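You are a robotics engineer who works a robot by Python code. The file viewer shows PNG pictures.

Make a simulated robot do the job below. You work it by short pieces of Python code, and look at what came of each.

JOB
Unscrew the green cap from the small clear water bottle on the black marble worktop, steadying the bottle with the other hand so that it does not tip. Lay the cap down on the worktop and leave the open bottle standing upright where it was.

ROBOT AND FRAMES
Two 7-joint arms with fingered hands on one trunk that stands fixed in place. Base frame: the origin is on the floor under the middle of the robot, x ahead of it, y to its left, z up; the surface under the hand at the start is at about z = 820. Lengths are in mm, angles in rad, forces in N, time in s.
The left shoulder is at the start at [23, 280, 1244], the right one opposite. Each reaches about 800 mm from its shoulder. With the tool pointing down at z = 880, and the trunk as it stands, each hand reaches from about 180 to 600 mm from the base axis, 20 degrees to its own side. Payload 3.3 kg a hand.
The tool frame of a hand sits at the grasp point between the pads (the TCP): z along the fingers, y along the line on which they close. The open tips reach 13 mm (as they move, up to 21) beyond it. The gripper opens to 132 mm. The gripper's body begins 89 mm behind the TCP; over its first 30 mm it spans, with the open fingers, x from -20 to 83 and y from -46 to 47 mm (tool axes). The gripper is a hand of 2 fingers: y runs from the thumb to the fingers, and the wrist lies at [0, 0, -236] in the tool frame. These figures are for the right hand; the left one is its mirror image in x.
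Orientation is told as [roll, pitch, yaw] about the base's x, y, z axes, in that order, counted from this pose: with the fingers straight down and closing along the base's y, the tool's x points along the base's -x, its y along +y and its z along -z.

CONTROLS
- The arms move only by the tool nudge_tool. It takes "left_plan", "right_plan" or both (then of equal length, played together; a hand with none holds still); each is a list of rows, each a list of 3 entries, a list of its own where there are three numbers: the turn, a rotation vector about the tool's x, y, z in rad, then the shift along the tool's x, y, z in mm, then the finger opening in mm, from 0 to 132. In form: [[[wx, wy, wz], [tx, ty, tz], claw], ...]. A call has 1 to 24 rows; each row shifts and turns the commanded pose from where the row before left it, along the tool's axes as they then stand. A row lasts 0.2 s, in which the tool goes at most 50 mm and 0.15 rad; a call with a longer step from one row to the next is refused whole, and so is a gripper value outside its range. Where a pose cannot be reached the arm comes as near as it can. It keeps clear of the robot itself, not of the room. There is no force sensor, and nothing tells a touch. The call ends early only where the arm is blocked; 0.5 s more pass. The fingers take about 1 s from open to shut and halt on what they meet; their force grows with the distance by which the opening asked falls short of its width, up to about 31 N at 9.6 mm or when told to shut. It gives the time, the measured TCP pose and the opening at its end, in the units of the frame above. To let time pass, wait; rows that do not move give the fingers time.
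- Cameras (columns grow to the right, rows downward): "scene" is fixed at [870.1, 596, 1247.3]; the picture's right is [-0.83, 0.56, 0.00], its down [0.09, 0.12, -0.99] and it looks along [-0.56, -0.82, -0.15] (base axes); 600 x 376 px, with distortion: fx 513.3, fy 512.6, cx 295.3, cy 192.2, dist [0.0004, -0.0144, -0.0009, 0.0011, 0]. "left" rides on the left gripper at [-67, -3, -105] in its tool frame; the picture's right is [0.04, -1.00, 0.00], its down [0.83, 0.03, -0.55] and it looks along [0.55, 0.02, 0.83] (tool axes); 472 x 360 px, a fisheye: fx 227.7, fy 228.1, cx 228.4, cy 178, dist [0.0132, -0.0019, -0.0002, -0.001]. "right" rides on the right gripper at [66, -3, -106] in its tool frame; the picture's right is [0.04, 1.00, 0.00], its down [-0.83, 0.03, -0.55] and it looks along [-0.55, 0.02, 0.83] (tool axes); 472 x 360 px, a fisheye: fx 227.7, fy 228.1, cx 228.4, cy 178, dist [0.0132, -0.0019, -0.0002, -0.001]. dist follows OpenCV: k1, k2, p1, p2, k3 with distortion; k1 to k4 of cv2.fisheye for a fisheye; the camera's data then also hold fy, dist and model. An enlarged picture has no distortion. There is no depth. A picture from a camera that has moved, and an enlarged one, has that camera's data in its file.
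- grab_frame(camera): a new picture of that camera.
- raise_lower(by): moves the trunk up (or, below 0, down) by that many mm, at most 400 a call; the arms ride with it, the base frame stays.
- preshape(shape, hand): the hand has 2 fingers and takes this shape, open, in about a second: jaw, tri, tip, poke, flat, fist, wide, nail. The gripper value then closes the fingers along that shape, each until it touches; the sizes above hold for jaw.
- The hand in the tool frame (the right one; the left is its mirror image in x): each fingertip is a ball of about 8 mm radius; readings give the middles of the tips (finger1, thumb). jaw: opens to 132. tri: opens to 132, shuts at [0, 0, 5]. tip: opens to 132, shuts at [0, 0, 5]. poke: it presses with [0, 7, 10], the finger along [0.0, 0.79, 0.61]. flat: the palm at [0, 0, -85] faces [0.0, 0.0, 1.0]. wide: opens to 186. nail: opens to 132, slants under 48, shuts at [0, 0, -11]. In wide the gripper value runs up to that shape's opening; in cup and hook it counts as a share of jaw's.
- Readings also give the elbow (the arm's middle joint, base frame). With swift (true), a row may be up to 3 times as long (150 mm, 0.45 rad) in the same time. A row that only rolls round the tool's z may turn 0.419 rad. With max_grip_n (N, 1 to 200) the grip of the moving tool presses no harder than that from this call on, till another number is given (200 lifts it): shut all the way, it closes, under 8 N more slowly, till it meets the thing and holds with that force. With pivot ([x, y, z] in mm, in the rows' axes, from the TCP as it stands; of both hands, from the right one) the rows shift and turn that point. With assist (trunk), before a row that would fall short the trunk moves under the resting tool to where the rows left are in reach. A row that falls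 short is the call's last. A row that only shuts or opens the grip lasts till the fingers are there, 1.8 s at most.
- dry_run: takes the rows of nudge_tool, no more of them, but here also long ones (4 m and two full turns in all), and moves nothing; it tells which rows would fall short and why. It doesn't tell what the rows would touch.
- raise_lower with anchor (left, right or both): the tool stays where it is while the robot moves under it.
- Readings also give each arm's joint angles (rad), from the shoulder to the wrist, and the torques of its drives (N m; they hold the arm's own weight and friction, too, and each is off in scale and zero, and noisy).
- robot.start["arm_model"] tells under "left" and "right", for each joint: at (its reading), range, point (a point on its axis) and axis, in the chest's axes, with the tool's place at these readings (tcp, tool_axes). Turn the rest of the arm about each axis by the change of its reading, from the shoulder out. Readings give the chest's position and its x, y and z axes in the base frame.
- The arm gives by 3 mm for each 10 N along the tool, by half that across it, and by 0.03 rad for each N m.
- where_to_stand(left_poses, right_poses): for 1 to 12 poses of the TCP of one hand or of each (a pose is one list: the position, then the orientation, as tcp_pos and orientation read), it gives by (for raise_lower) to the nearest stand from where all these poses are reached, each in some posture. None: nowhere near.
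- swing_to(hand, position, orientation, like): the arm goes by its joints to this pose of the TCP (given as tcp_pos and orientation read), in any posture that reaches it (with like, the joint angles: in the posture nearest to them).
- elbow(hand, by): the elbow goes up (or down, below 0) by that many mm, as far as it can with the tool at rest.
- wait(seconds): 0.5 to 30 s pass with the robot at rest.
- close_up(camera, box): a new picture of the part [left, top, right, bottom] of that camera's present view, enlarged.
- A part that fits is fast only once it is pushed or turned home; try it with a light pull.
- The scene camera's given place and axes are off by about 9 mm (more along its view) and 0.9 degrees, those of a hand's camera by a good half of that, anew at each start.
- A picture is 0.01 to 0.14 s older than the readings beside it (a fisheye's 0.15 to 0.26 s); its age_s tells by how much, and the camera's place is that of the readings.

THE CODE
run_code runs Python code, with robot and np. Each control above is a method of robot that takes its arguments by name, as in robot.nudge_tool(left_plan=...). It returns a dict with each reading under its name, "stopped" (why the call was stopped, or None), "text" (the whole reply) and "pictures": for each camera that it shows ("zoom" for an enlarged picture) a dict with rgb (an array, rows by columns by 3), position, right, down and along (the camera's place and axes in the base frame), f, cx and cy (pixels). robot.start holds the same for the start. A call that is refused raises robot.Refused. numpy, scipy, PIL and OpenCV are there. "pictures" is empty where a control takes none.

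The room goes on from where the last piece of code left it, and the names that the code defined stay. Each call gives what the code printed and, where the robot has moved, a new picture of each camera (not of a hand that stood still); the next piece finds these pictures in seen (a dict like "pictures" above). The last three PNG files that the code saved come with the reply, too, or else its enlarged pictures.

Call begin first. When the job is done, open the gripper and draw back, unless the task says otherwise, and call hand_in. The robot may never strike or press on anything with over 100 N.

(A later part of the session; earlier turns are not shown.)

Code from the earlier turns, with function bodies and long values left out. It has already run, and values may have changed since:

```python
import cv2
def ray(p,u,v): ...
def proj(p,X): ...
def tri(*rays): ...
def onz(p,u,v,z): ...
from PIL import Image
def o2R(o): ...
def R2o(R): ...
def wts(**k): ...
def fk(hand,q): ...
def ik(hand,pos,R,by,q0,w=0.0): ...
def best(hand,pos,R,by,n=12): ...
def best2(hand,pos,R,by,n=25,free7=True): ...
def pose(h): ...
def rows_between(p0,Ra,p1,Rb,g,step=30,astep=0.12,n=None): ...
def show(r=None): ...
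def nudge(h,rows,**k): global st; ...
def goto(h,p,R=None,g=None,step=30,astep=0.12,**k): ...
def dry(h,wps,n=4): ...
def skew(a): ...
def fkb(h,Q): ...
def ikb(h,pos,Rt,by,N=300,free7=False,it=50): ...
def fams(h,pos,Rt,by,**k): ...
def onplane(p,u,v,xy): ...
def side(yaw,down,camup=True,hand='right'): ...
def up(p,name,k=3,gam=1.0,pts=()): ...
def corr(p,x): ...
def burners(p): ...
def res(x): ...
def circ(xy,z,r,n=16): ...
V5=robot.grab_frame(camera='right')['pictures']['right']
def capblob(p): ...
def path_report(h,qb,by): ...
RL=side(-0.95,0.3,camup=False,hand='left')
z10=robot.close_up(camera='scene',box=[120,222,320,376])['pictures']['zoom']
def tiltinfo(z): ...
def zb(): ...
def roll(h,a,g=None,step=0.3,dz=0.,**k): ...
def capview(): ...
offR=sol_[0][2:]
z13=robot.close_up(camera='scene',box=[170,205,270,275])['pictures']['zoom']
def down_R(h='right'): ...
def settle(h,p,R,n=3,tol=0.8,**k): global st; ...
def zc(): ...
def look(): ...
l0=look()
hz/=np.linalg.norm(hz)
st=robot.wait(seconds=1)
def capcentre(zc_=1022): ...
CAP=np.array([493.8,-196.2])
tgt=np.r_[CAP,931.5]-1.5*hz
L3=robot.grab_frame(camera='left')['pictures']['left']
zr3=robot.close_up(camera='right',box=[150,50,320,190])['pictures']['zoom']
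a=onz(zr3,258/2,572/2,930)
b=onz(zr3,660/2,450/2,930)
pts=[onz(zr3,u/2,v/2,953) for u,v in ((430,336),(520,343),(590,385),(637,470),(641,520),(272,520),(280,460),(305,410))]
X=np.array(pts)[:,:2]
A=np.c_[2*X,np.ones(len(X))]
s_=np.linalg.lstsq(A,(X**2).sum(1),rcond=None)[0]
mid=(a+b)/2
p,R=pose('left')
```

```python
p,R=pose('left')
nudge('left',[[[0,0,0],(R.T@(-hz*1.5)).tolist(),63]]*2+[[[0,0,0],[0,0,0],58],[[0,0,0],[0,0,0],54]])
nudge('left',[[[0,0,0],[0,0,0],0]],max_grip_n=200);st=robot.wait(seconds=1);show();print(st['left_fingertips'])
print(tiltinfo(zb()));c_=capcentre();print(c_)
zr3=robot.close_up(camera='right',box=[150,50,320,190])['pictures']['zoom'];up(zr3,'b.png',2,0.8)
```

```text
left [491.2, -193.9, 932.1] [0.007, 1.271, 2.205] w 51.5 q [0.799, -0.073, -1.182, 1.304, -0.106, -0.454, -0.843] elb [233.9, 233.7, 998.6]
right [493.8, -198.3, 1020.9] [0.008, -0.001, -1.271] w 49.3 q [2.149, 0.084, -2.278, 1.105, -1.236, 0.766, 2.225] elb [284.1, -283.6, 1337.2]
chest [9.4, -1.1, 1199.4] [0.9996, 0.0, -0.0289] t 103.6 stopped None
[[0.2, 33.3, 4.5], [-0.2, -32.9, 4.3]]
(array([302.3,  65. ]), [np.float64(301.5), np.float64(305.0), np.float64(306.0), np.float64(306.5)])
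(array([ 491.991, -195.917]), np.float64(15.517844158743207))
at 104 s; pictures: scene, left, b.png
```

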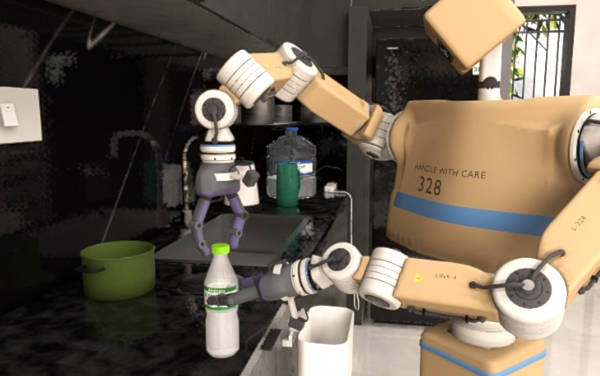

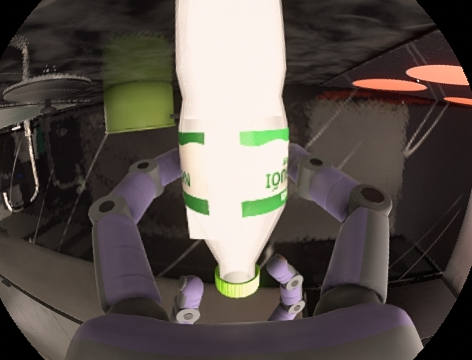

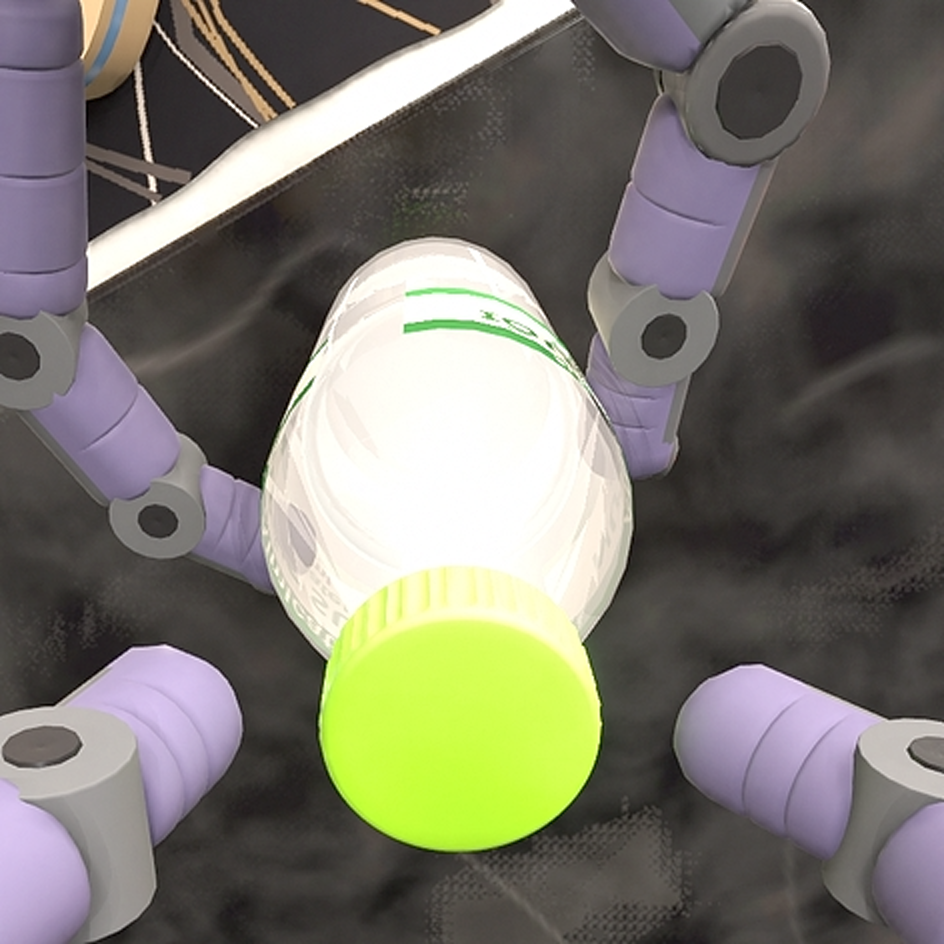

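```python
CAP=c_[0]
roll('right',0.45,g=50);Rd=down_R()
settle('right',np.r_[CAP,1020.5],Rd,n=4,tol=0.7);show()
nudge('right',[[[0,0,0],[0,0,0],42],[[0,0,0],[0,0,0],34]],max_grip_n=200)
nudge('right',[[[0,0,0],[0,0,0],0]],max_grip_n=200);show();print(st['right_fingertips'])
def ribs():
    a=robot.close_up(camera='right',box=[195,118,275,198])['pictures']['zoom']['rgb'][40:200]
    b=robot.close_up(camera='left',box=[198,235,278,315])['pictures']['zoom']['rgb'][230:390]
    c=robot.close_up(camera='left',box=[165,110,305,250])['pictures']['zoom']['rgb'][40:200]
    return np.concatenate([a,b,c],1)
ims=[ribs()]
for i in range(7):
    roll('right',-0.07,step=0.07);print(st['right_orientation'][2],st['right_joint torques'][6],st['right_gripper_width'],st['left_gripper_width'],st['right_fingertips']);ims.append(ribs())
Image.fromarray(np.concatenate(ims,0)).save('a.png');print(tiltinfo(zb()))
```

```text
left [491.2, -194.0, 932.1] [0.006, 1.269, 2.207] w 51.5 q [0.799, -0.073, -1.182, 1.304, -0.106, -0.454, -0.843] elb [233.9, 233.7, 998.6]
right [492.3, -196.4, 1021.3] [0.001, 0.003, -1.718] w 49.3 q [2.098, 0.087, -2.173, 1.028, -1.37, 0.702, 2.578] elb [290.9, -282.5, 1321.7]
chest [9.5, -1.1, 1199.4] [0.9996, 0.0, -0.0289] t 106.8 stopped None
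left [491.1, -194.2, 932.1] [0.006, 1.267, 2.204] w 51.1 q [0.799, -0.073, -1.182, 1.306, -0.106, -0.454, -0.843] elb [233.9, 233.7, 998.6]
right [493.3, -195.5, 1019.9] [0.004, -0.001, -1.716] w 31.0 q [2.096, 0.087, -2.171, 1.03, -1.368, 0.696, 2.578] elb [288.7, -282.6, 1323.2]
chest [9.6, -1.2, 1199.3] [0.9996, 0.0, -0.029] t 109.0 stopped None
[[0.6, 19.9, 2.6], [-0.2, -21.8, 2.5]]
-1.651 -0.05 30.9 51.0 [[0.6, 19.9, 2.6], [0.4, -20.4, 3.2]]
-1.582 -0.17 30.7 51.0 [[0.6, 19.9, 2.6], [0.4, -20.4, 3.2]]
-1.518 -0.36 30.7 51.0 [[0.6, 19.9, 2.6], [0.4, -20.4, 3.2]]
-1.452 -0.44 30.9 51.0 [[0.6, 19.9, 2.6], [0.4, -20.4, 3.2]]
-1.378 -0.45 30.9 51.0 [[0.6, 19.9, 2.6], [0.4, -20.4, 3.2]]
-1.307 -0.32 30.8 51.0 [[0.6, 19.9, 2.6], [0.4, -20.4, 3.2]]
-1.239 -0.21 30.8 51.0 [[0.6, 19.9, 2.6], [0.4, -20.4, 3.2]]
(array([307. ,  64.1]), [np.float64(302.5), np.float64(305.0), np.float64(305.0), np.float64(305.5)])
at 114 s; pictures: scene, right, a.png
```

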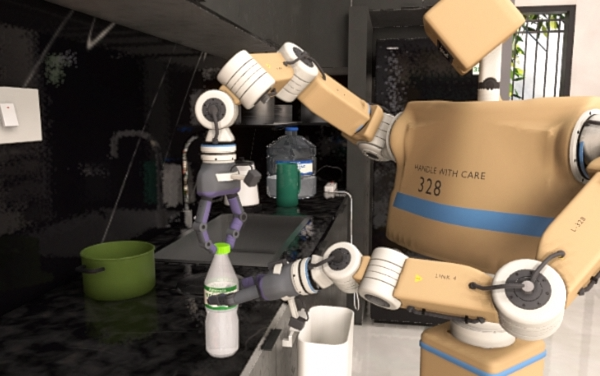

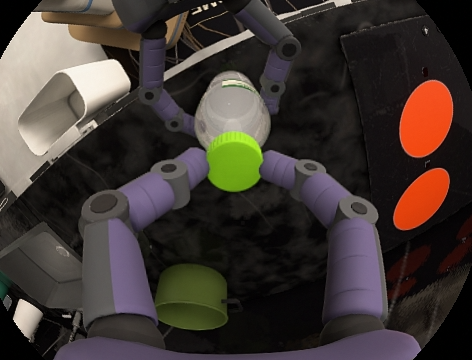

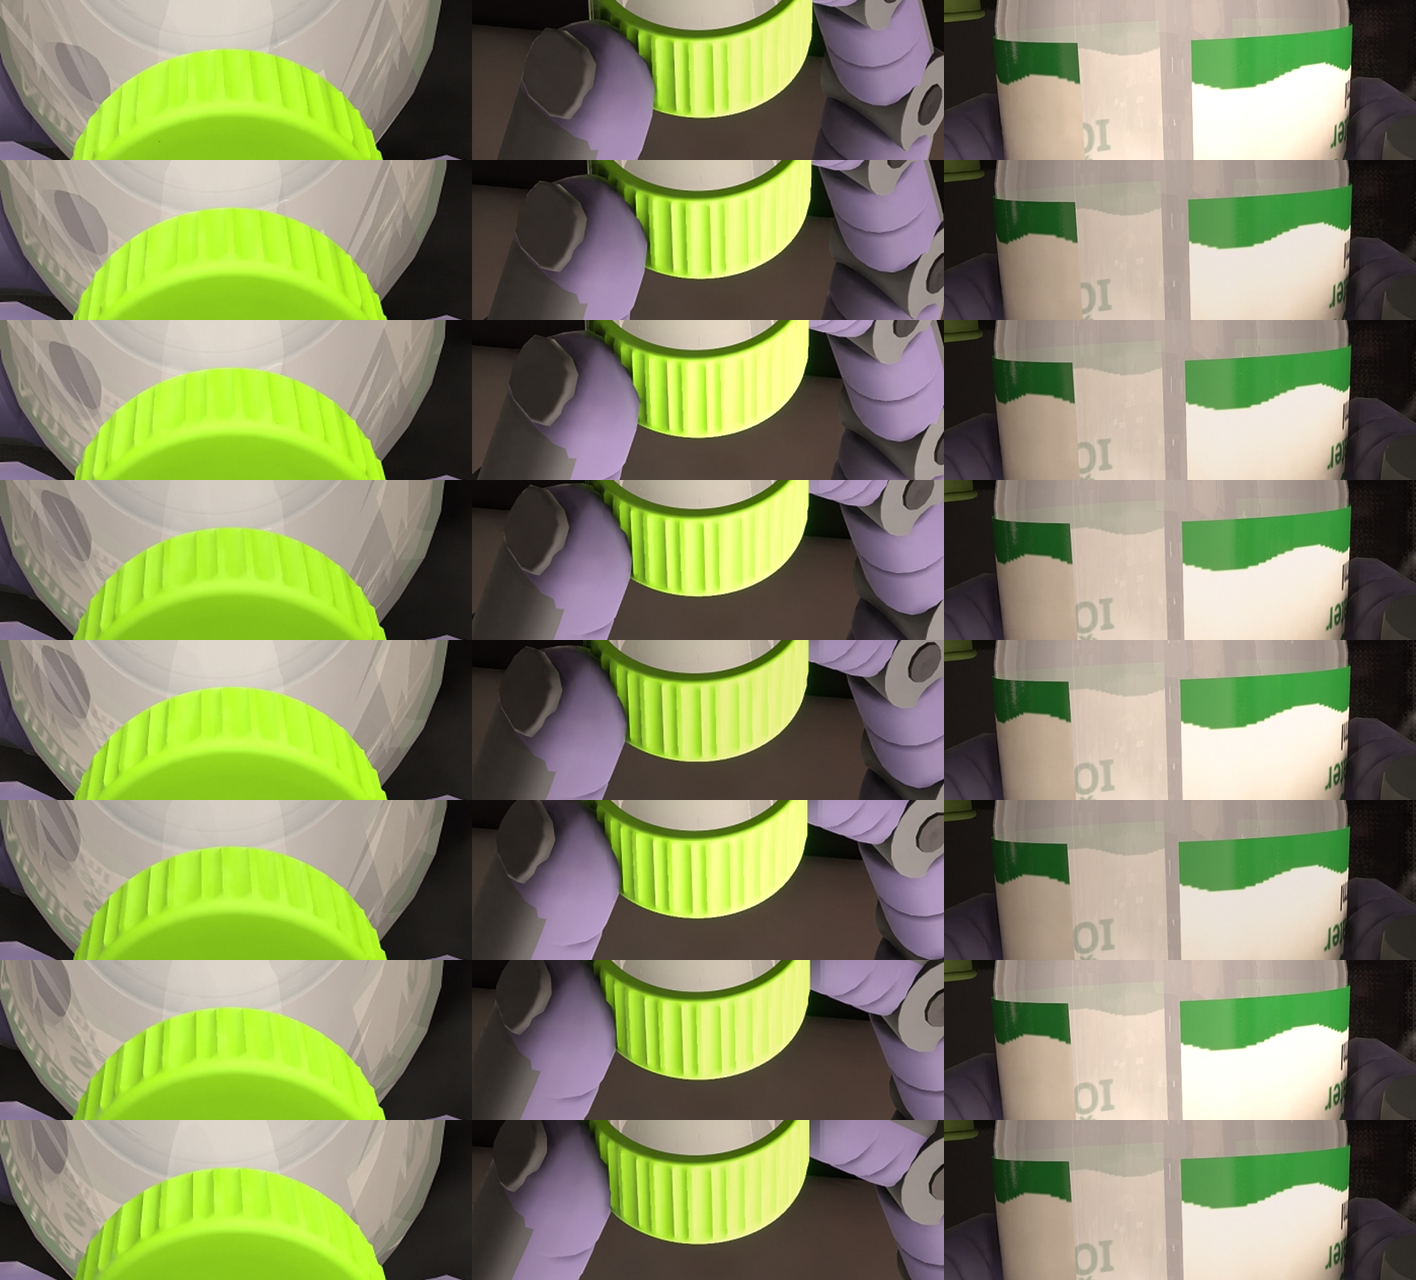

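```python
def brief(): print('yaw',st['right_orientation'],'pos',st['right_tcp_pos'],'q7',st['right_joint angles'][6],'tq',st['right_joint torques'],'w',st['right_gripper_width'],st['left_gripper_width'])
for i in range(3):
    roll('right',-0.63,step=0.13,dz=-0.28);brief()
print(tiltinfo(zb()))
l3=look();Image.fromarray(np.concatenate([l0,l3],0)).save('a.png')
```

```text
yaw [-0.001, -0.001, -0.6] pos [492.7, -197.6, 1020.9] q7 1.62 tq [17.57, 0.46, 2.8, -4.28, 0.04, 0.09, -0.01] w 30.8 51.0
yaw [0.001, 0.006, 0.034] pos [492.9, -196.4, 1022.2] q7 0.958 tq [17.96, 0.31, 2.92, -4.58, 0.02, 0.16, 0.0] w 30.7 51.0
yaw [0.0, 0.006, 0.666] pos [491.8, -195.5, 1022.4] q7 0.326 tq [16.56, 0.59, 3.05, -4.24, -0.07, 0.21, 0.04] w 30.6 50.6
(array([299.6,  64.6]), [np.float64(302.5), np.float64(303.5), np.float64(303.5), np.float64(303.5)])
at 118 s; pictures: scene, right, a.png
```

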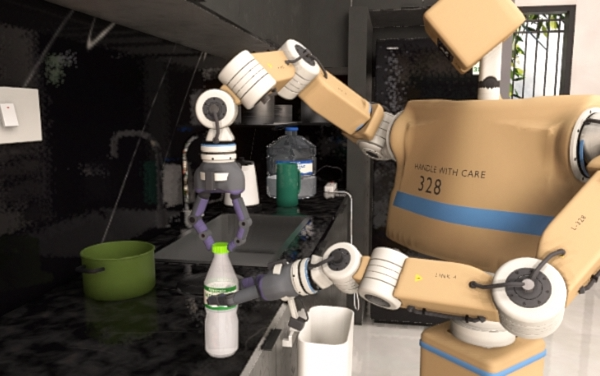

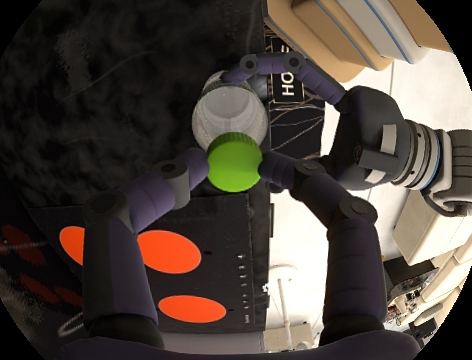

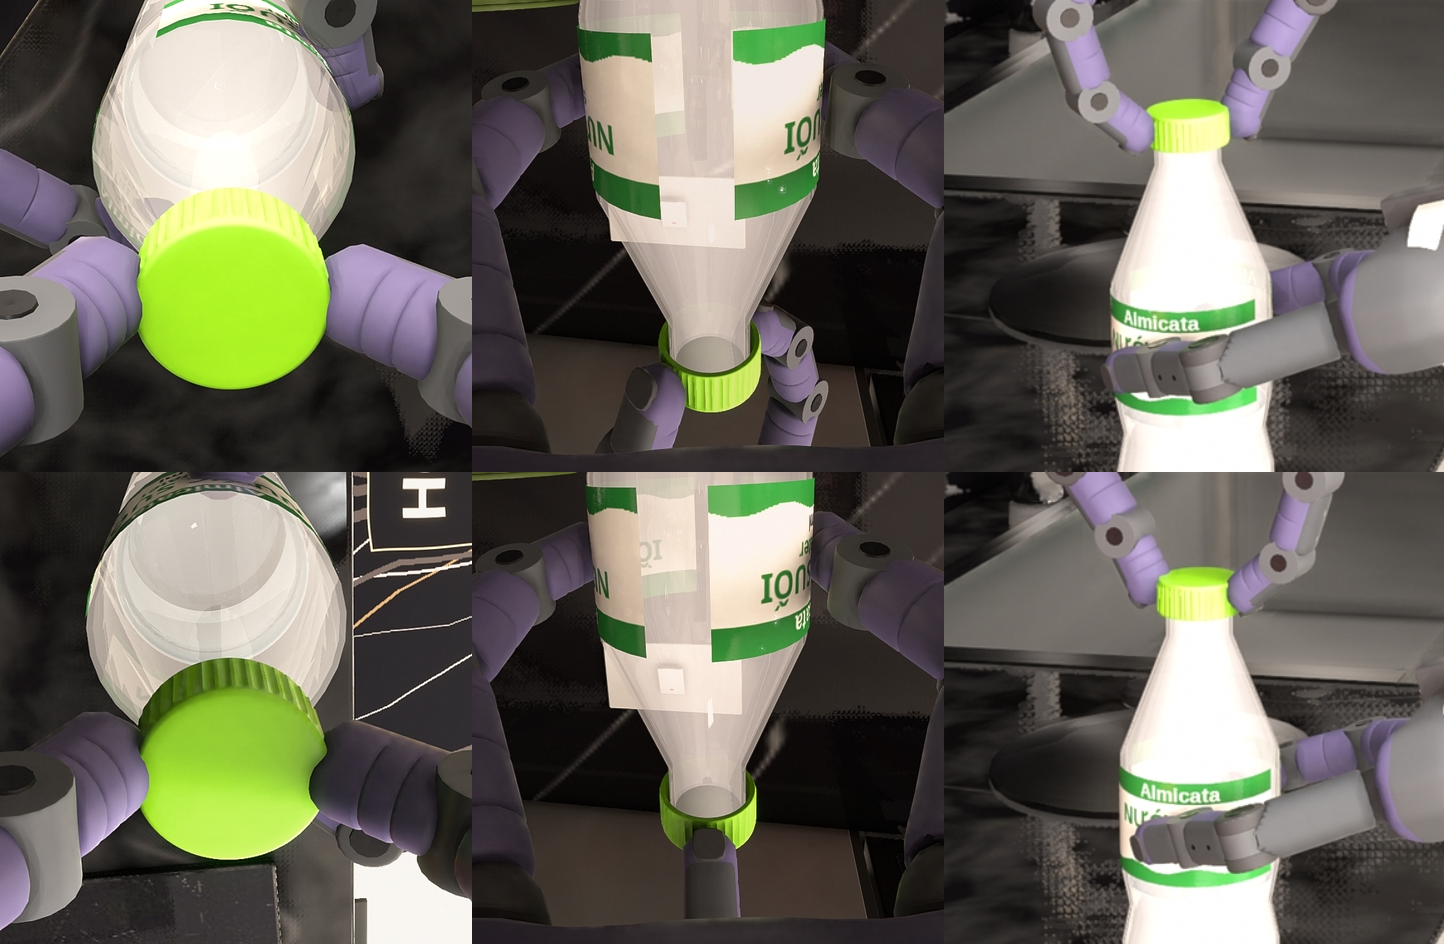

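```python
nudge('right',[[[0,0,0],[0,0,0],0]],max_grip_n=14);brief();print(st['right_fingertips'])
for i in range(4):
    a=min(0.8,st['right_joint angles'][6]+2.8)
    roll('right',-a,step=0.14,dz=-0.45*a);brief()
print(tiltinfo(zb()),st['right_fingertips'])
l4=look();Image.fromarray(np.concatenate([l3,l4],0)).save('a.png')
```

```text
yaw [0.0, 0.007, 0.664] pos [491.9, -195.2, 1022.6] q7 0.328 tq [16.41, 0.13, 2.47, -4.09, -0.13, 0.22, -0.02] w 29.0 50.6
[[-0.1, 19.2, 4.1], [-0.5, -20.9, 4.0]]
yaw [0.005, 0.002, 1.459] pos [490.6, -196.1, 1024.4] q7 -0.447 tq [16.37, 0.62, 2.51, -3.89, -0.32, 0.13, 0.01] w 28.5 50.6
yaw [0.007, 0.0, 2.261] pos [492.4, -196.5, 1023.7] q7 -1.267 tq [15.89, 0.14, 2.65, -3.83, 0.17, 0.26, -0.03] w 28.1 50.5
yaw [0.006, -0.006, 3.059] pos [491.6, -195.7, 1025.4] q7 -2.032 tq [16.49, 1.24, 3.04, -3.7, 0.03, 0.11, 0.02] w 28.1 50.6
yaw [-0.001, -0.009, -2.453] pos [491.8, -197.4, 1026.3] q7 -2.693 tq [14.79, 0.36, 2.03, -4.55, 0.1, 0.02, 0.0] w 28.1 50.5
(array([299.5,  59.5]), [np.float64(301.5), np.float64(303.5), np.float64(304.0), np.float64(304.0)]) [[-0.3, 20.0, 4.4], [-0.5, -20.9, 4.0]]
at 126 s; pictures: scene, right, a.png
```

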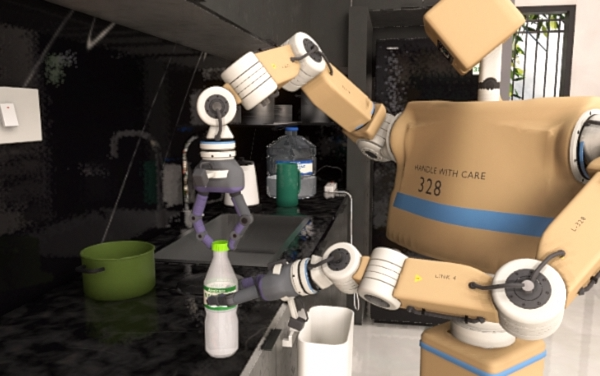

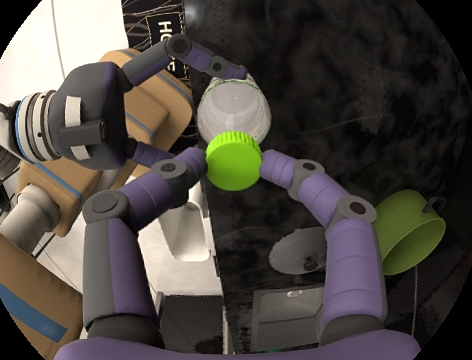

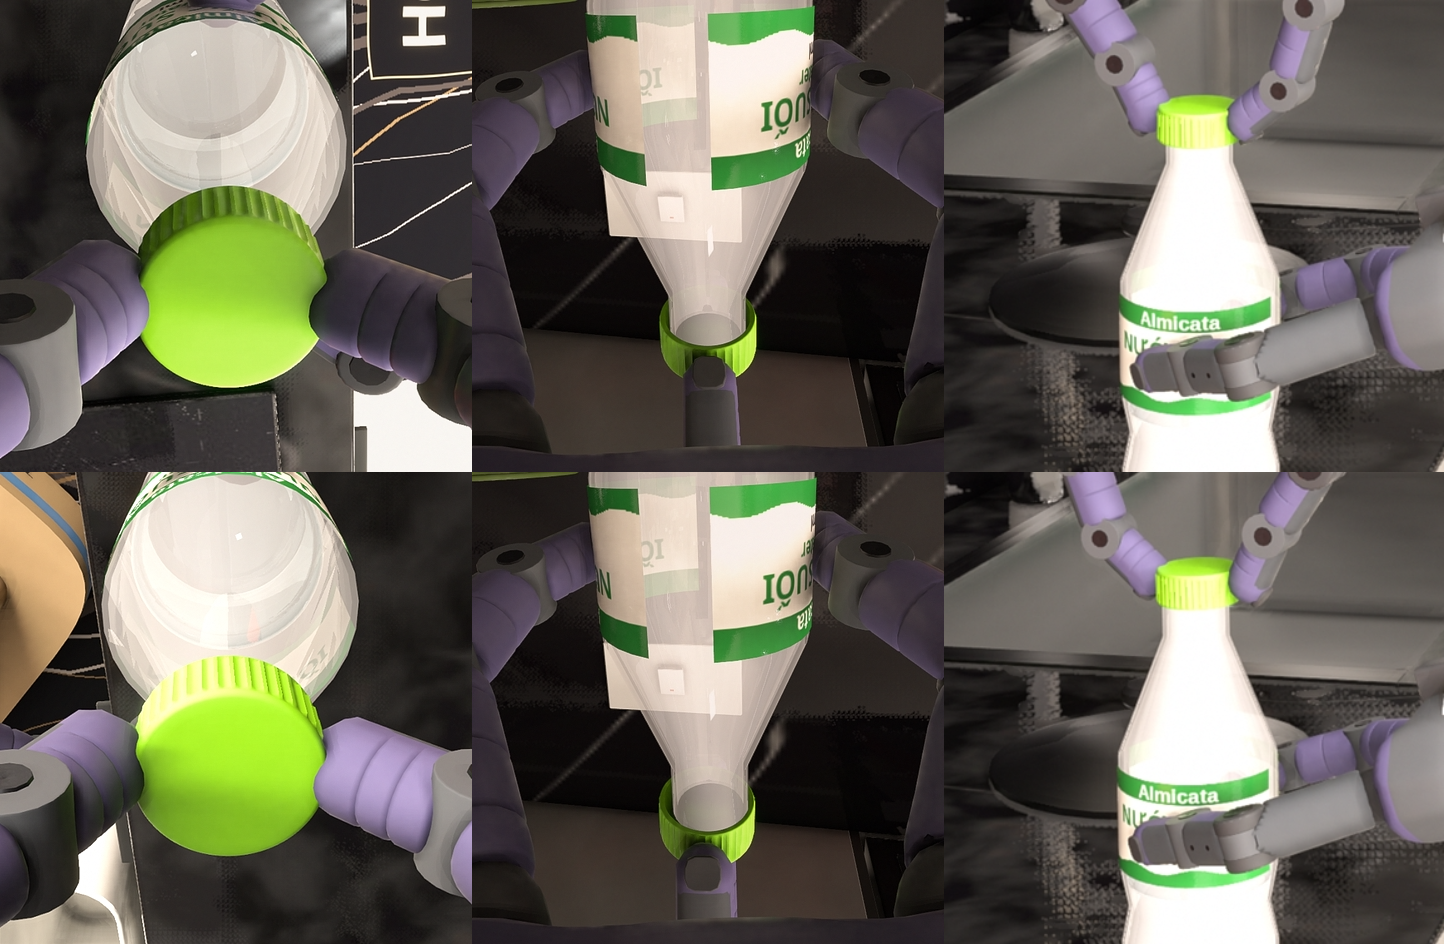

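```python
def neck(): return robot.close_up(camera='scene',box=[185,228,260,303])['pictures']['zoom']
n0=neck()
nudge('right',[[[0,0,0],[0,0,-1.0],0]]*3);brief();print(st['left_tcp_pos'],st['left_joint torques'])
n1=neck();print(capblob(n0),capblob(n1))
Image.fromarray(np.concatenate([n0['rgb'],n1['rgb']],1)).save('a.png')
```

```text
yaw [-0.001, -0.009, -2.455] pos [490.8, -195.5, 1028.4] q7 -2.691 tq [14.99, 1.28, 2.28, -4.04, -0.09, 0.09, 0.03] w 28.1 50.5
[490.7, -193.9, 931.5] [11.93, -4.89, 4.45, 4.13, 0.97, 0.37, -0.01]
(array([284.2,  87.4]), array([ 247,   61,   87,   56, 3112], dtype=int32)) (array([285.8,  84.2]), array([ 249,   59,   86,   53, 3077], dtype=int32))
at 127 s; pictures: scene, a.png
```

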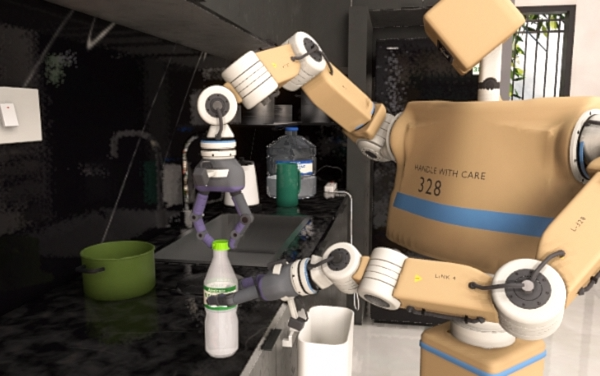

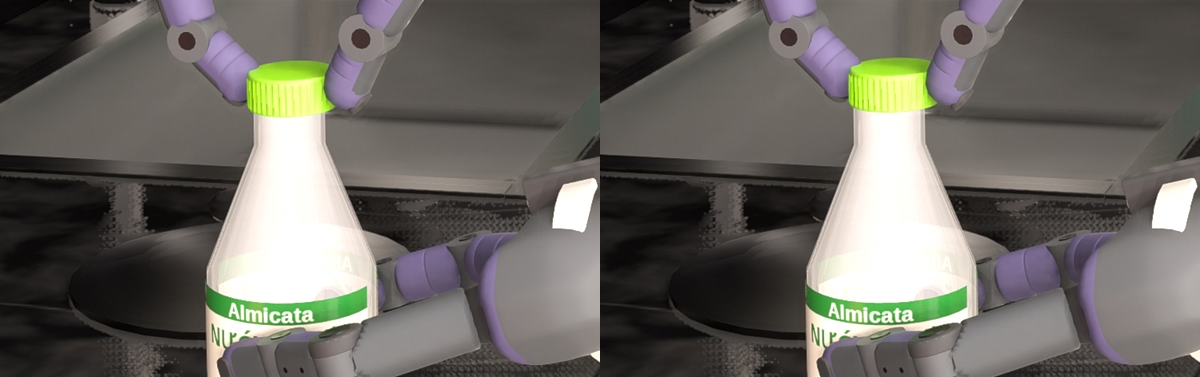

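```python
nudge('right',[[[0,0,0],[0,0,-1.0],0]]*4);brief();print(st['left_tcp_pos'],st['left_joint torques'])
n2=neck();print(capblob(n2))
Image.fromarray(np.concatenate([n1['rgb'],n2['rgb']],1)).save('a.png')
```

```text
yaw [-0.001, -0.009, -2.455] pos [491.8, -196.1, 1033.6] q7 -2.697 tq [15.24, 1.35, 2.14, -4.05, -0.03, 0.07, 0.0] w 28.1 50.5
[490.9, -193.9, 931.4] [12.28, -5.34, 4.54, 3.82, 0.84, 0.46, -0.03]
(array([284.6,  73.9]), array([ 247,   47,   85,   56, 3095], dtype=int32))
at 128 s; pictures: scene, right, a.png
```

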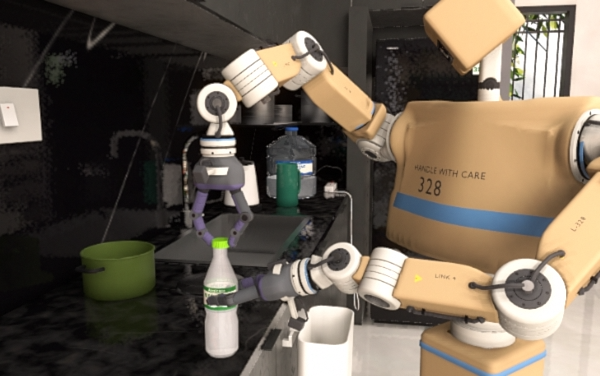

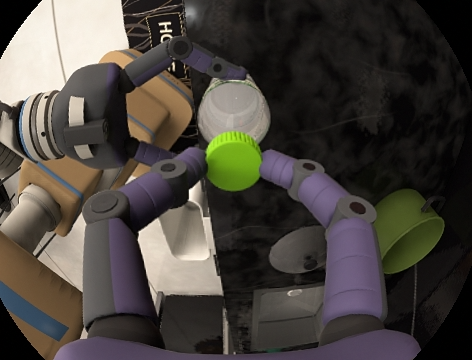

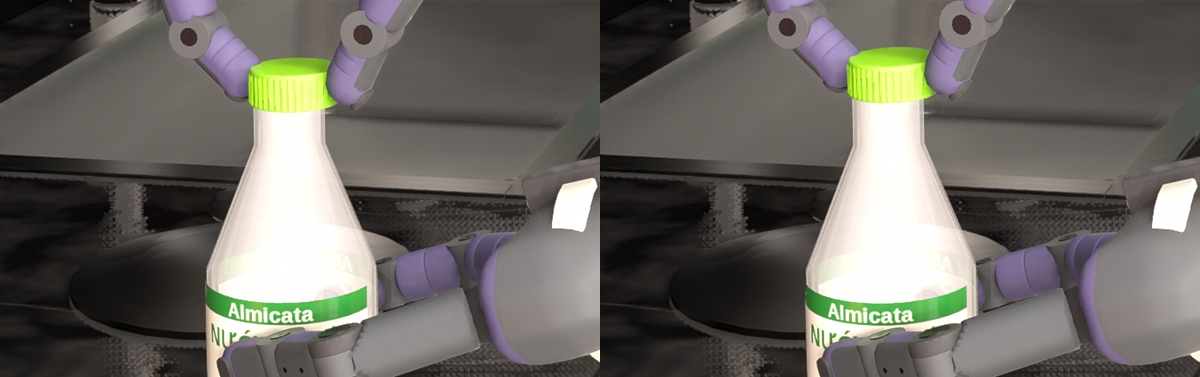

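```python
p,R=pose('right');Rd=down_R()
goto('right',[p[0],p[1],1055],Rd,step=4);brief()
n3=neck()
# worktop height from the bottle's foot in the scene picture, referred to the cap top
top,_=onplane(z13,587/2,430/2,[493.4,-198.5]);print('cap top by scene',top)
o=z10['position'];dv=np.array([494.5,-199])-o[:2];dv/=np.linalg.norm(dv)
for rr in (20,25): print(rr,onplane(z10,300,331,np.array([494.5,-199])-rr*dv)[0])
CP=np.array([445,-375.])
y0=st['right_orientation'][2]
r=dry('right',[([470,-290,1050],[0,0,y0]),([*CP,980],[0,0,y0-0.8]),([*CP,832],[0,0,y0-0.8])],n=7)
```

```text
yaw [0.002, 0.003, -2.453] pos [492.9, -195.2, 1052.7] q7 -2.716 tq [15.11, 1.38, 1.81, -4.28, 0.01, 0.0, 0.02] w 28.1 50.5
cap top by scene [ 489.681 -196.737 1020.936]
20 [ 500.853 -179.882  821.811]
25 [ 503.001 -175.367  824.287]
every row is in reach
right fingertips at the last pose, as now bent (base frame): [[443.0, -395.0, 828.0], [447.0, -354.0, 829.0]]
at 129 s; pictures: scene, right, 346_zoom.png
```

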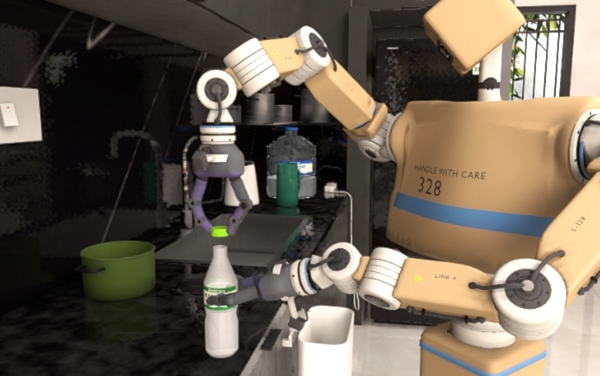

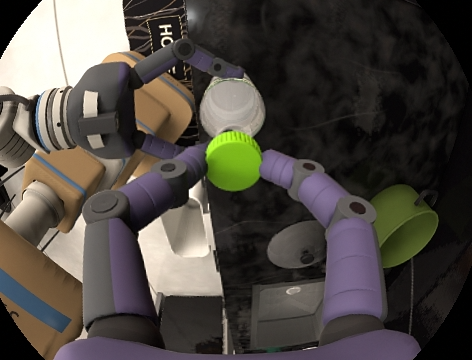

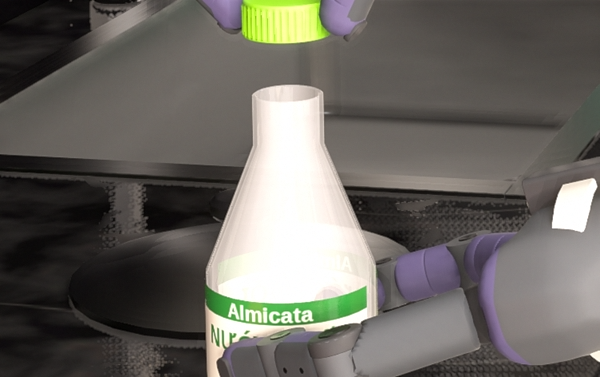

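```python
goto('right',[466,-300,1050],[0,0,y0-0.3],step=20)
goto('right',[*CP,980],[0,0,y0-0.8],step=20)
goto('right',[*CP,860],[0,0,y0-0.8],step=20);brief();show()
z16=robot.close_up(camera='scene',box=[150,262,270,337])['pictures']['zoom']
```

```text
yaw [0.004, -0.001, 3.029] pos [445.1, -376.5, 862.6] q7 -2.283 tq [14.48, -1.39, 4.52, -1.67, 0.14, -0.09, 0.06] w 27.4 50.5
left [490.9, -194.2, 931.3] [0.006, 1.269, 2.203] w 50.5 q [0.801, -0.073, -1.18, 1.306, -0.108, -0.454, -0.841] elb [232.7, 232.7, 1001.6]
right [445.1, -376.5, 862.6] [0.004, -0.001, 3.029] w 27.4 q [1.857, 0.675, -2.204, 1.426, -1.134, 0.26, -2.283] elb [264.4, -445.0, 1245.5]
chest [9.9, -2.4, 1198.2] [0.9996, 0.0, -0.0289] t 134.4 stopped None
at 134 s; pictures: scene, right, 352_zoom.png
```

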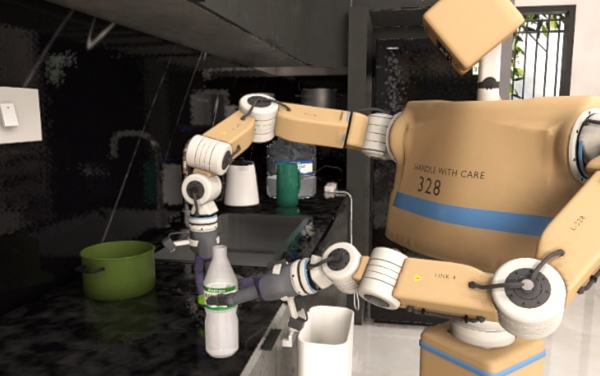

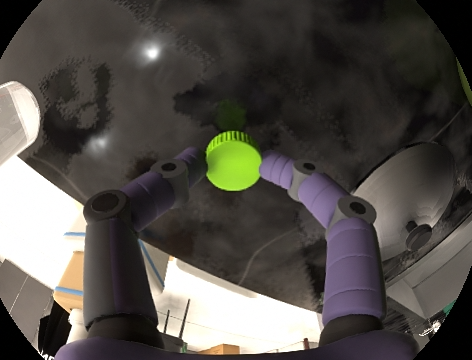

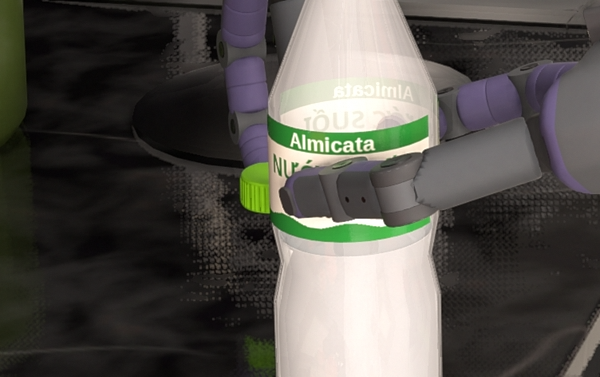

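```python
CP=np.array([452,-375.]);Rd=down_R()
goto('right',[*CP,843],Rd,step=5);brief()
base=None
for i in range(10):
    zprev=st['right_tcp_pos'][2]
    nudge('right',[[[0,0,0],[0,0,1.5],0]]);brief()
    tq=st['right_joint torques']
    if base is None: base=tq
    if base[0]-tq[0]>1.8 or st['right_tcp_pos'][2]<832.5: break
z17=robot.close_up(camera='scene',box=[165,285,235,329])['pictures']['zoom']
```

```text
yaw [0.004, 0.001, 3.031] pos [451.7, -374.9, 843.4] q7 -2.302 tq [13.98, -1.79, 4.34, -2.07, 0.12, -0.07, -0.02] w 27.4 50.5
yaw [0.004, 0.001, 3.029] pos [453.2, -375.9, 840.9] q7 -2.3 tq [14.06, -1.87, 4.31, -1.75, 0.13, -0.1, 0.04] w 27.4 50.5
yaw [0.004, 0.001, 3.029] pos [451.9, -374.1, 839.3] q7 -2.3 tq [14.25, -1.87, 4.34, -2.04, 0.07, 0.0, 0.03] w 27.4 50.5
yaw [0.004, 0.001, 3.029] pos [451.8, -373.2, 837.5] q7 -2.299 tq [14.18, -1.63, 4.26, -1.73, 0.11, -0.1, 0.05] w 27.4 50.5
yaw [0.004, 0.001, 3.029] pos [452.5, -372.7, 835.8] q7 -2.302 tq [14.97, -1.11, 4.18, -1.55, 0.05, -0.06, 0.04] w 27.4 50.5
yaw [0.004, 0.001, 3.029] pos [451.7, -372.9, 835.1] q7 -2.3 tq [14.13, -1.15, 4.27, -1.74, 0.15, -0.09, 0.04] w 27.4 50.5
yaw [0.004, 0.001, 3.029] pos [451.6, -373.1, 835.0] q7 -2.299 tq [14.08, -1.2, 4.25, -1.56, 0.13, -0.06, 0.03] w 27.4 50.5
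yaw [0.003, 0.001, 3.031] pos [452.0, -373.1, 834.8] q7 -2.304 tq [12.62, -0.98, 3.43, -1.84, 0.22, -0.02, -0.01] w 27.4 50.5
yaw [0.001, 0.003, 3.031] pos [452.0, -372.9, 834.6] q7 -2.304 tq [10.05, -1.01, 2.75, -0.84, 0.09, -0.21, -0.03] w 27.9 50.5
at 140 s; pictures: scene, right, 363_zoom.png
```

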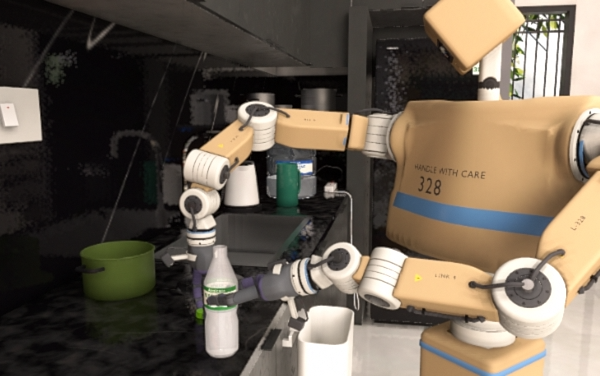

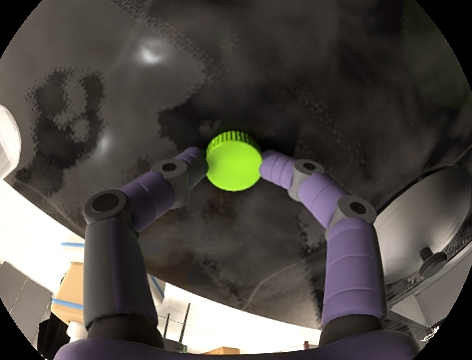

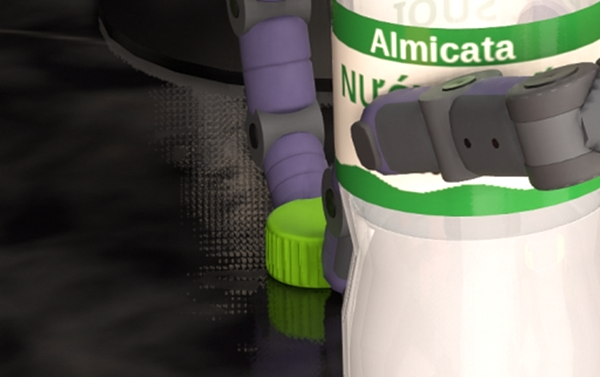

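```python
nudge('right',[[[0,0,0],[0,0,-2],0],[[0,0,0],[0,0,-2],0]]);brief()
nudge('right',[[[0,0,0],[0,0,-0.3],g] for g in (26,31,36,42,50,56)]);brief()
Rd=down_R()
goto('right',[*CP,865],Rd,step=8)
goto('right',[*CP,930],Rd,step=20);brief()
z18=robot.close_up(camera='scene',box=[165,285,235,329])['pictures']['zoom']
```

```text
yaw [0.001, 0.001, 3.03] pos [450.5, -373.9, 834.3] q7 -2.302 tq [14.05, -1.09, 4.43, -2.03, 0.13, 0.07, -0.01] w 27.3 50.5
yaw [0.001, 0.001, 3.03] pos [451.4, -373.0, 834.7] q7 -2.302 tq [14.83, -0.98, 4.44, -1.59, 0.0, -0.05, 0.04] w 55.2 50.5
yaw [-0.001, 0.003, 3.03] pos [451.3, -374.0, 930.5] q7 -2.32 tq [13.69, -2.91, 4.31, -2.19, -0.04, 0.07, -0.02] w 55.4 50.5
at 145 s; pictures: scene, right, 369_zoom.png
```

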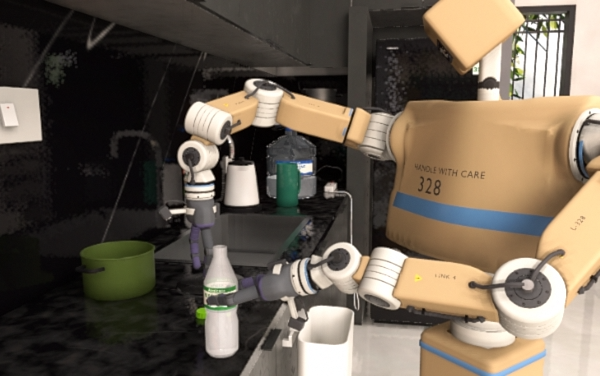

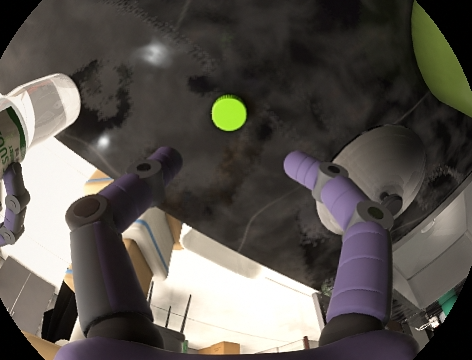

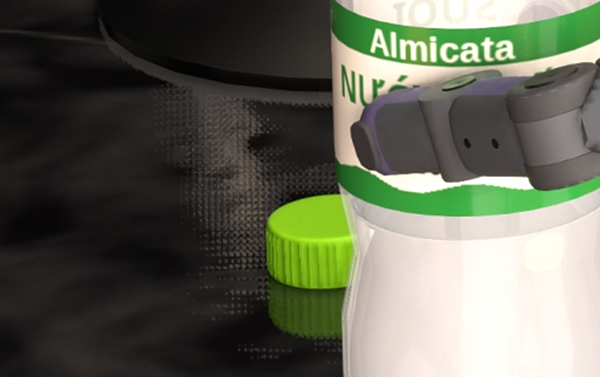

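```python
def foot(z):
    im=z['rgb'].astype(int).min(2);out=[]
    for v in (66,90,250,280,305):
        m=np.where(im[v,262:365]>110)[0];out.append(float(262+(m[0]+m[-1])/2) if len(m) else None)
    return out
print(foot(zb()))
nudge('left',[[[0,0,0],[0,0,0],g] for g in (42,46,50,54,58,64,72,84,100)]);print(foot(zb()),st['left_gripper_width'])
p,R=pose('left')
goto('left',p-40*R[:,2],R,step=10)
goto('left',p-130*R[:,2],R,step=25)
goto('left',[430,0,1000],RL,step=25);show()
z19=zb();print(foot(z19))
```

```text
[295.0, 300.5, 304.0, 304.5, 304.5]
[294.5, 300.0, 303.5, 304.5, 304.5] 97.6
left [428.6, 0.4, 999.8] [-0.028, 1.274, 2.165] w 97.6 q [0.733, 0.607, -0.983, 2.161, -0.422, -0.585, -0.476] elb [201.9, 426.6, 1014.4]
right [451.1, -374.1, 930.3] [-0.001, -0.002, 3.029] w 55.4 q [2.0, 0.663, -2.18, 1.408, -1.272, 0.365, -2.325] elb [256.7, -439.6, 1278.6]
chest [9.9, 0.3, 1198.4] [0.9996, 0.0, -0.0285] t 152.9 stopped None
[294.5, 299.5, 303.5, 304.0, 304.5]
at 153 s; pictures: scene, left, 371_zoom.png, 373_zoom.png, 377_zoom.png
```

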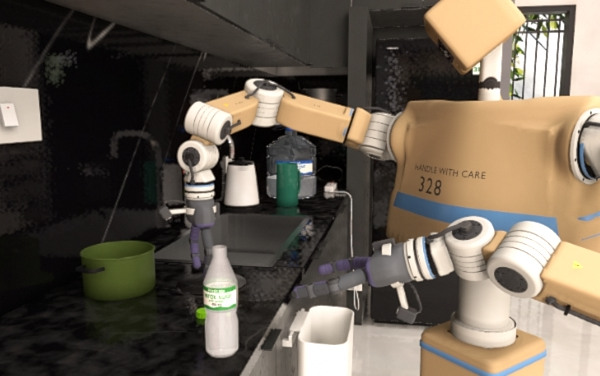

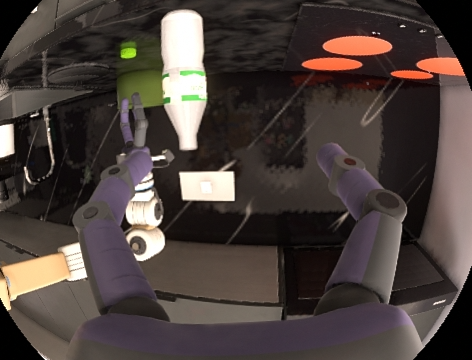

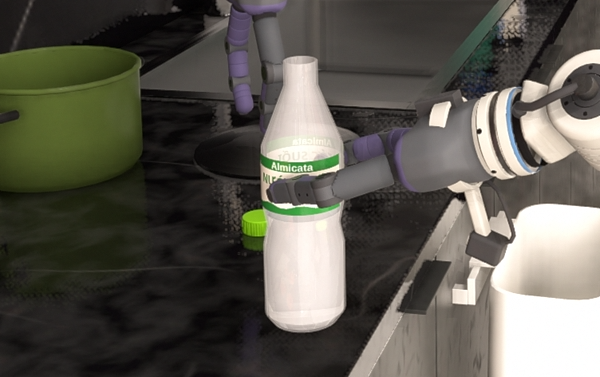

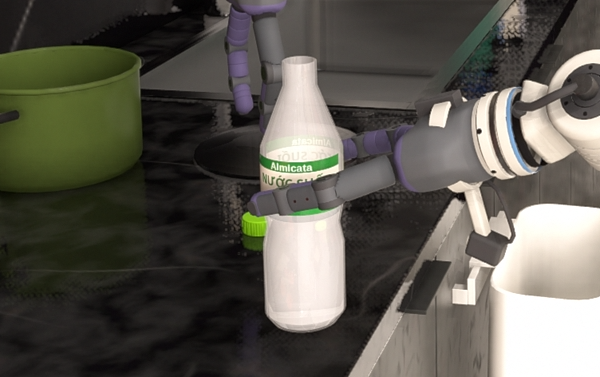

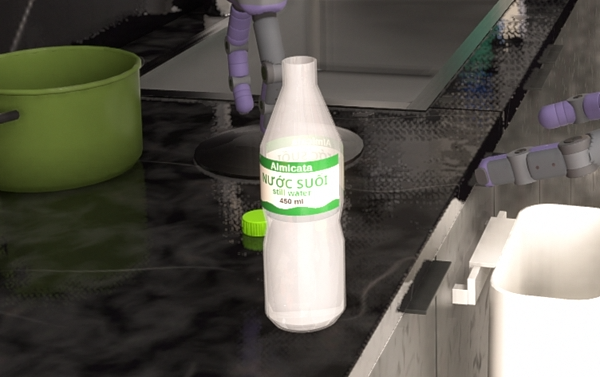

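```python
st=robot.raise_lower(by=206)
goto('left',[480,200,1180],side(-0.45,0.3,camup=False,hand='left'),step=35)
goto('right',[440,-330,1180],down_R(),g=40,step=20,max_grip_n=200)
roll('right',2.05-st['right_joint angles'][6],step=0.4);show()
```

```text
left [478.8, 199.1, 1177.5] [-0.005, 1.263, 2.691] w 97.6 q [0.264, 0.894, -0.623, 2.236, -0.119, -0.663, -0.616] elb [94.4, 497.7, 1224.3]
right [441.0, -330.1, 1180.8] [-0.004, -0.001, -1.223] w 39.9 q [2.086, 0.581, -2.173, 1.494, -1.306, 0.445, 2.066] elb [250.1, -421.7, 1518.4]
chest [4.6, 0.6, 1405.2] [1.0, 0.0, -0.0041] t 162.1 stopped None
at 162 s; pictures: scene, right, left
```

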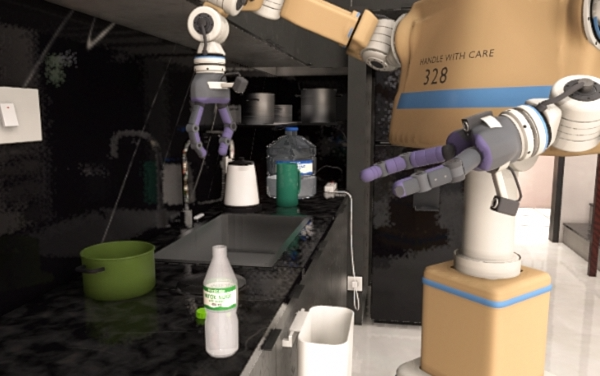

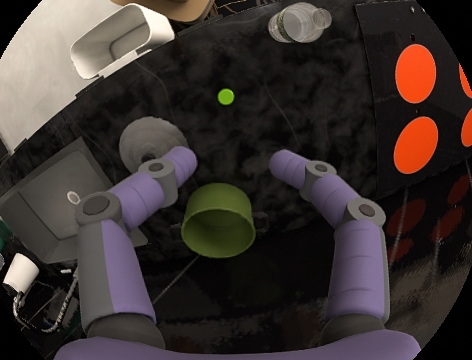

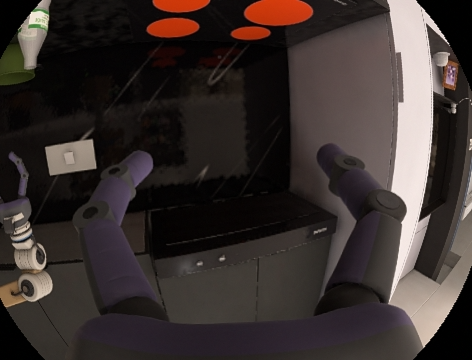

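```python
st=robot.swing_to(hand='right',position=[439,-400,1190],orientation=R2o(side(0.2,0.2)).tolist(),like=[-0.557,0.876,0.346,2.227,-0.185,-0.271,2.525]);show()
st=robot.raise_lower(by=-60)
P2=np.array([493.3,-196.3]);Rs2=side(0.3,0.25);G2=np.r_[P2,933]
r=dry('right',[([400,-310,1020],R2o(Rs2)),(G2-100*Rs2[:,2],R2o(Rs2)),(G2,R2o(Rs2))])
goto('right',[400,-320,1020],Rs2,g=100,step=25)
goto('right',G2-100*Rs2[:,2],Rs2,step=20);st=robot.wait(seconds=0.5);show()
```

```text
left [479.0, 199.4, 1178.5] [0.001, 1.269, 2.696] w 97.6 q [0.26, 0.888, -0.623, 2.229, -0.113, -0.653, -0.623] elb [93.4, 497.6, 1224.7]
right [439.2, -400.6, 1190.0] [-0.009, 1.367, -2.95] w 40.3 q [-0.538, 0.843, 0.361, 2.21, -0.237, -0.255, 2.513] elb [-50.9, -503.5, 1233.2]
chest [2.0, -0.3, 1404.9] [1.0, 0.0, -0.0026] t 166.5 stopped None
every row is in reach
right fingertips at the last pose, as now bent (base frame): [[508.0, -221.0, 932.0], [491.0, -168.0, 932.0]]
left [479.4, 197.7, 1119.0] [0.005, 1.269, 2.699] w 97.6 q [0.209, 0.829, -0.518, 2.236, -0.197, -0.667, -0.641] elb [88.0, 483.8, 1144.3]
right [401.1, -227.3, 958.9] [-0.005, 1.315, -2.843] w 98.6 q [-0.449, 0.148, 0.002, 1.934, -0.265, -0.129, 1.681] elb [-78.8, -323.4, 1073.2]
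chest [3.2, 0.1, 1343.5] [1.0, 0.0, -0.0047] t 172.2 stopped None
at 172 s; pictures: scene, right, left
```

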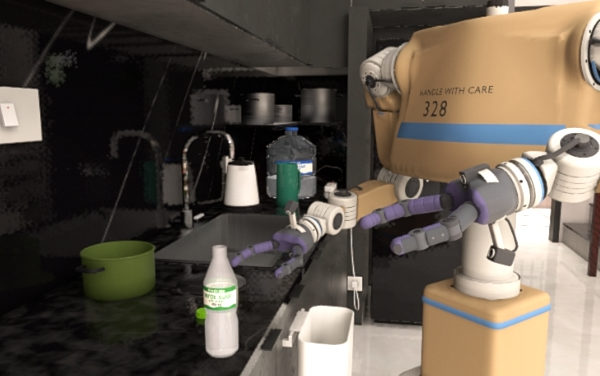

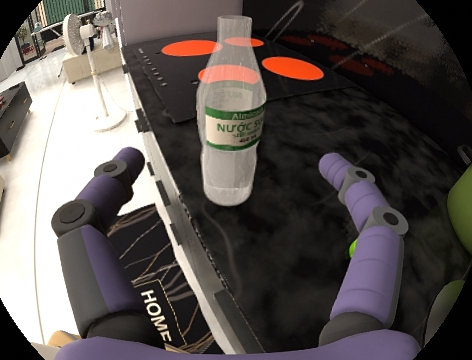

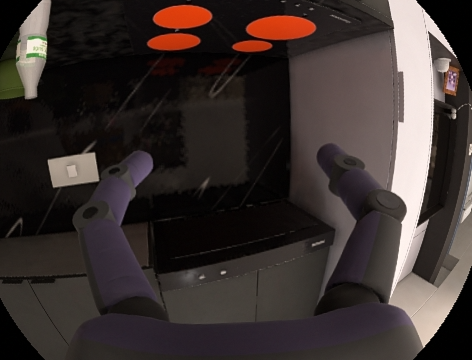

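```python
goto('right',G2-30*Rs2[:,2],Rs2,step=15)
goto('right',G2,Rs2,step=7)
settle('right',G2,Rs2,n=2,tol=1.2)
nudge('right',[[[0,0,0],[0,0,0],76]]);st=robot.wait(seconds=0.5);show();print(st['right_fingertips'])
V9=robot.grab_frame(camera='right')['pictures']['right']
im=np.concatenate([V5['rgb'][:,100:370],V9['rgb'][:,100:370]],1)
Image.fromarray(im).resize((1620,1080),Image.BICUBIC).save('a.png');print(foot(zb()))
```

```text
left [479.4, 197.8, 1119.0] [0.005, 1.269, 2.699] w 97.6 q [0.208, 0.829, -0.517, 2.238, -0.195, -0.667, -0.641] elb [88.6, 483.4, 1149.2]
right [492.7, -196.1, 932.5] [0.024, 1.32, -2.817] w 77.0 q [-0.124, 0.068, -0.07, 1.581, -0.232, -0.117, 1.595] elb [12.6, -300.7, 1052.0]
chest [3.2, 1.7, 1344.4] [1.0, 0.0, -0.0052] t 177.7 stopped None
[[0.0, 45.7, 4.5], [-0.2, -47.1, 4.7]]
[299.0, 300.0, 304.0, 304.5, 305.0]
at 178 s; pictures: scene, right, a.png
```

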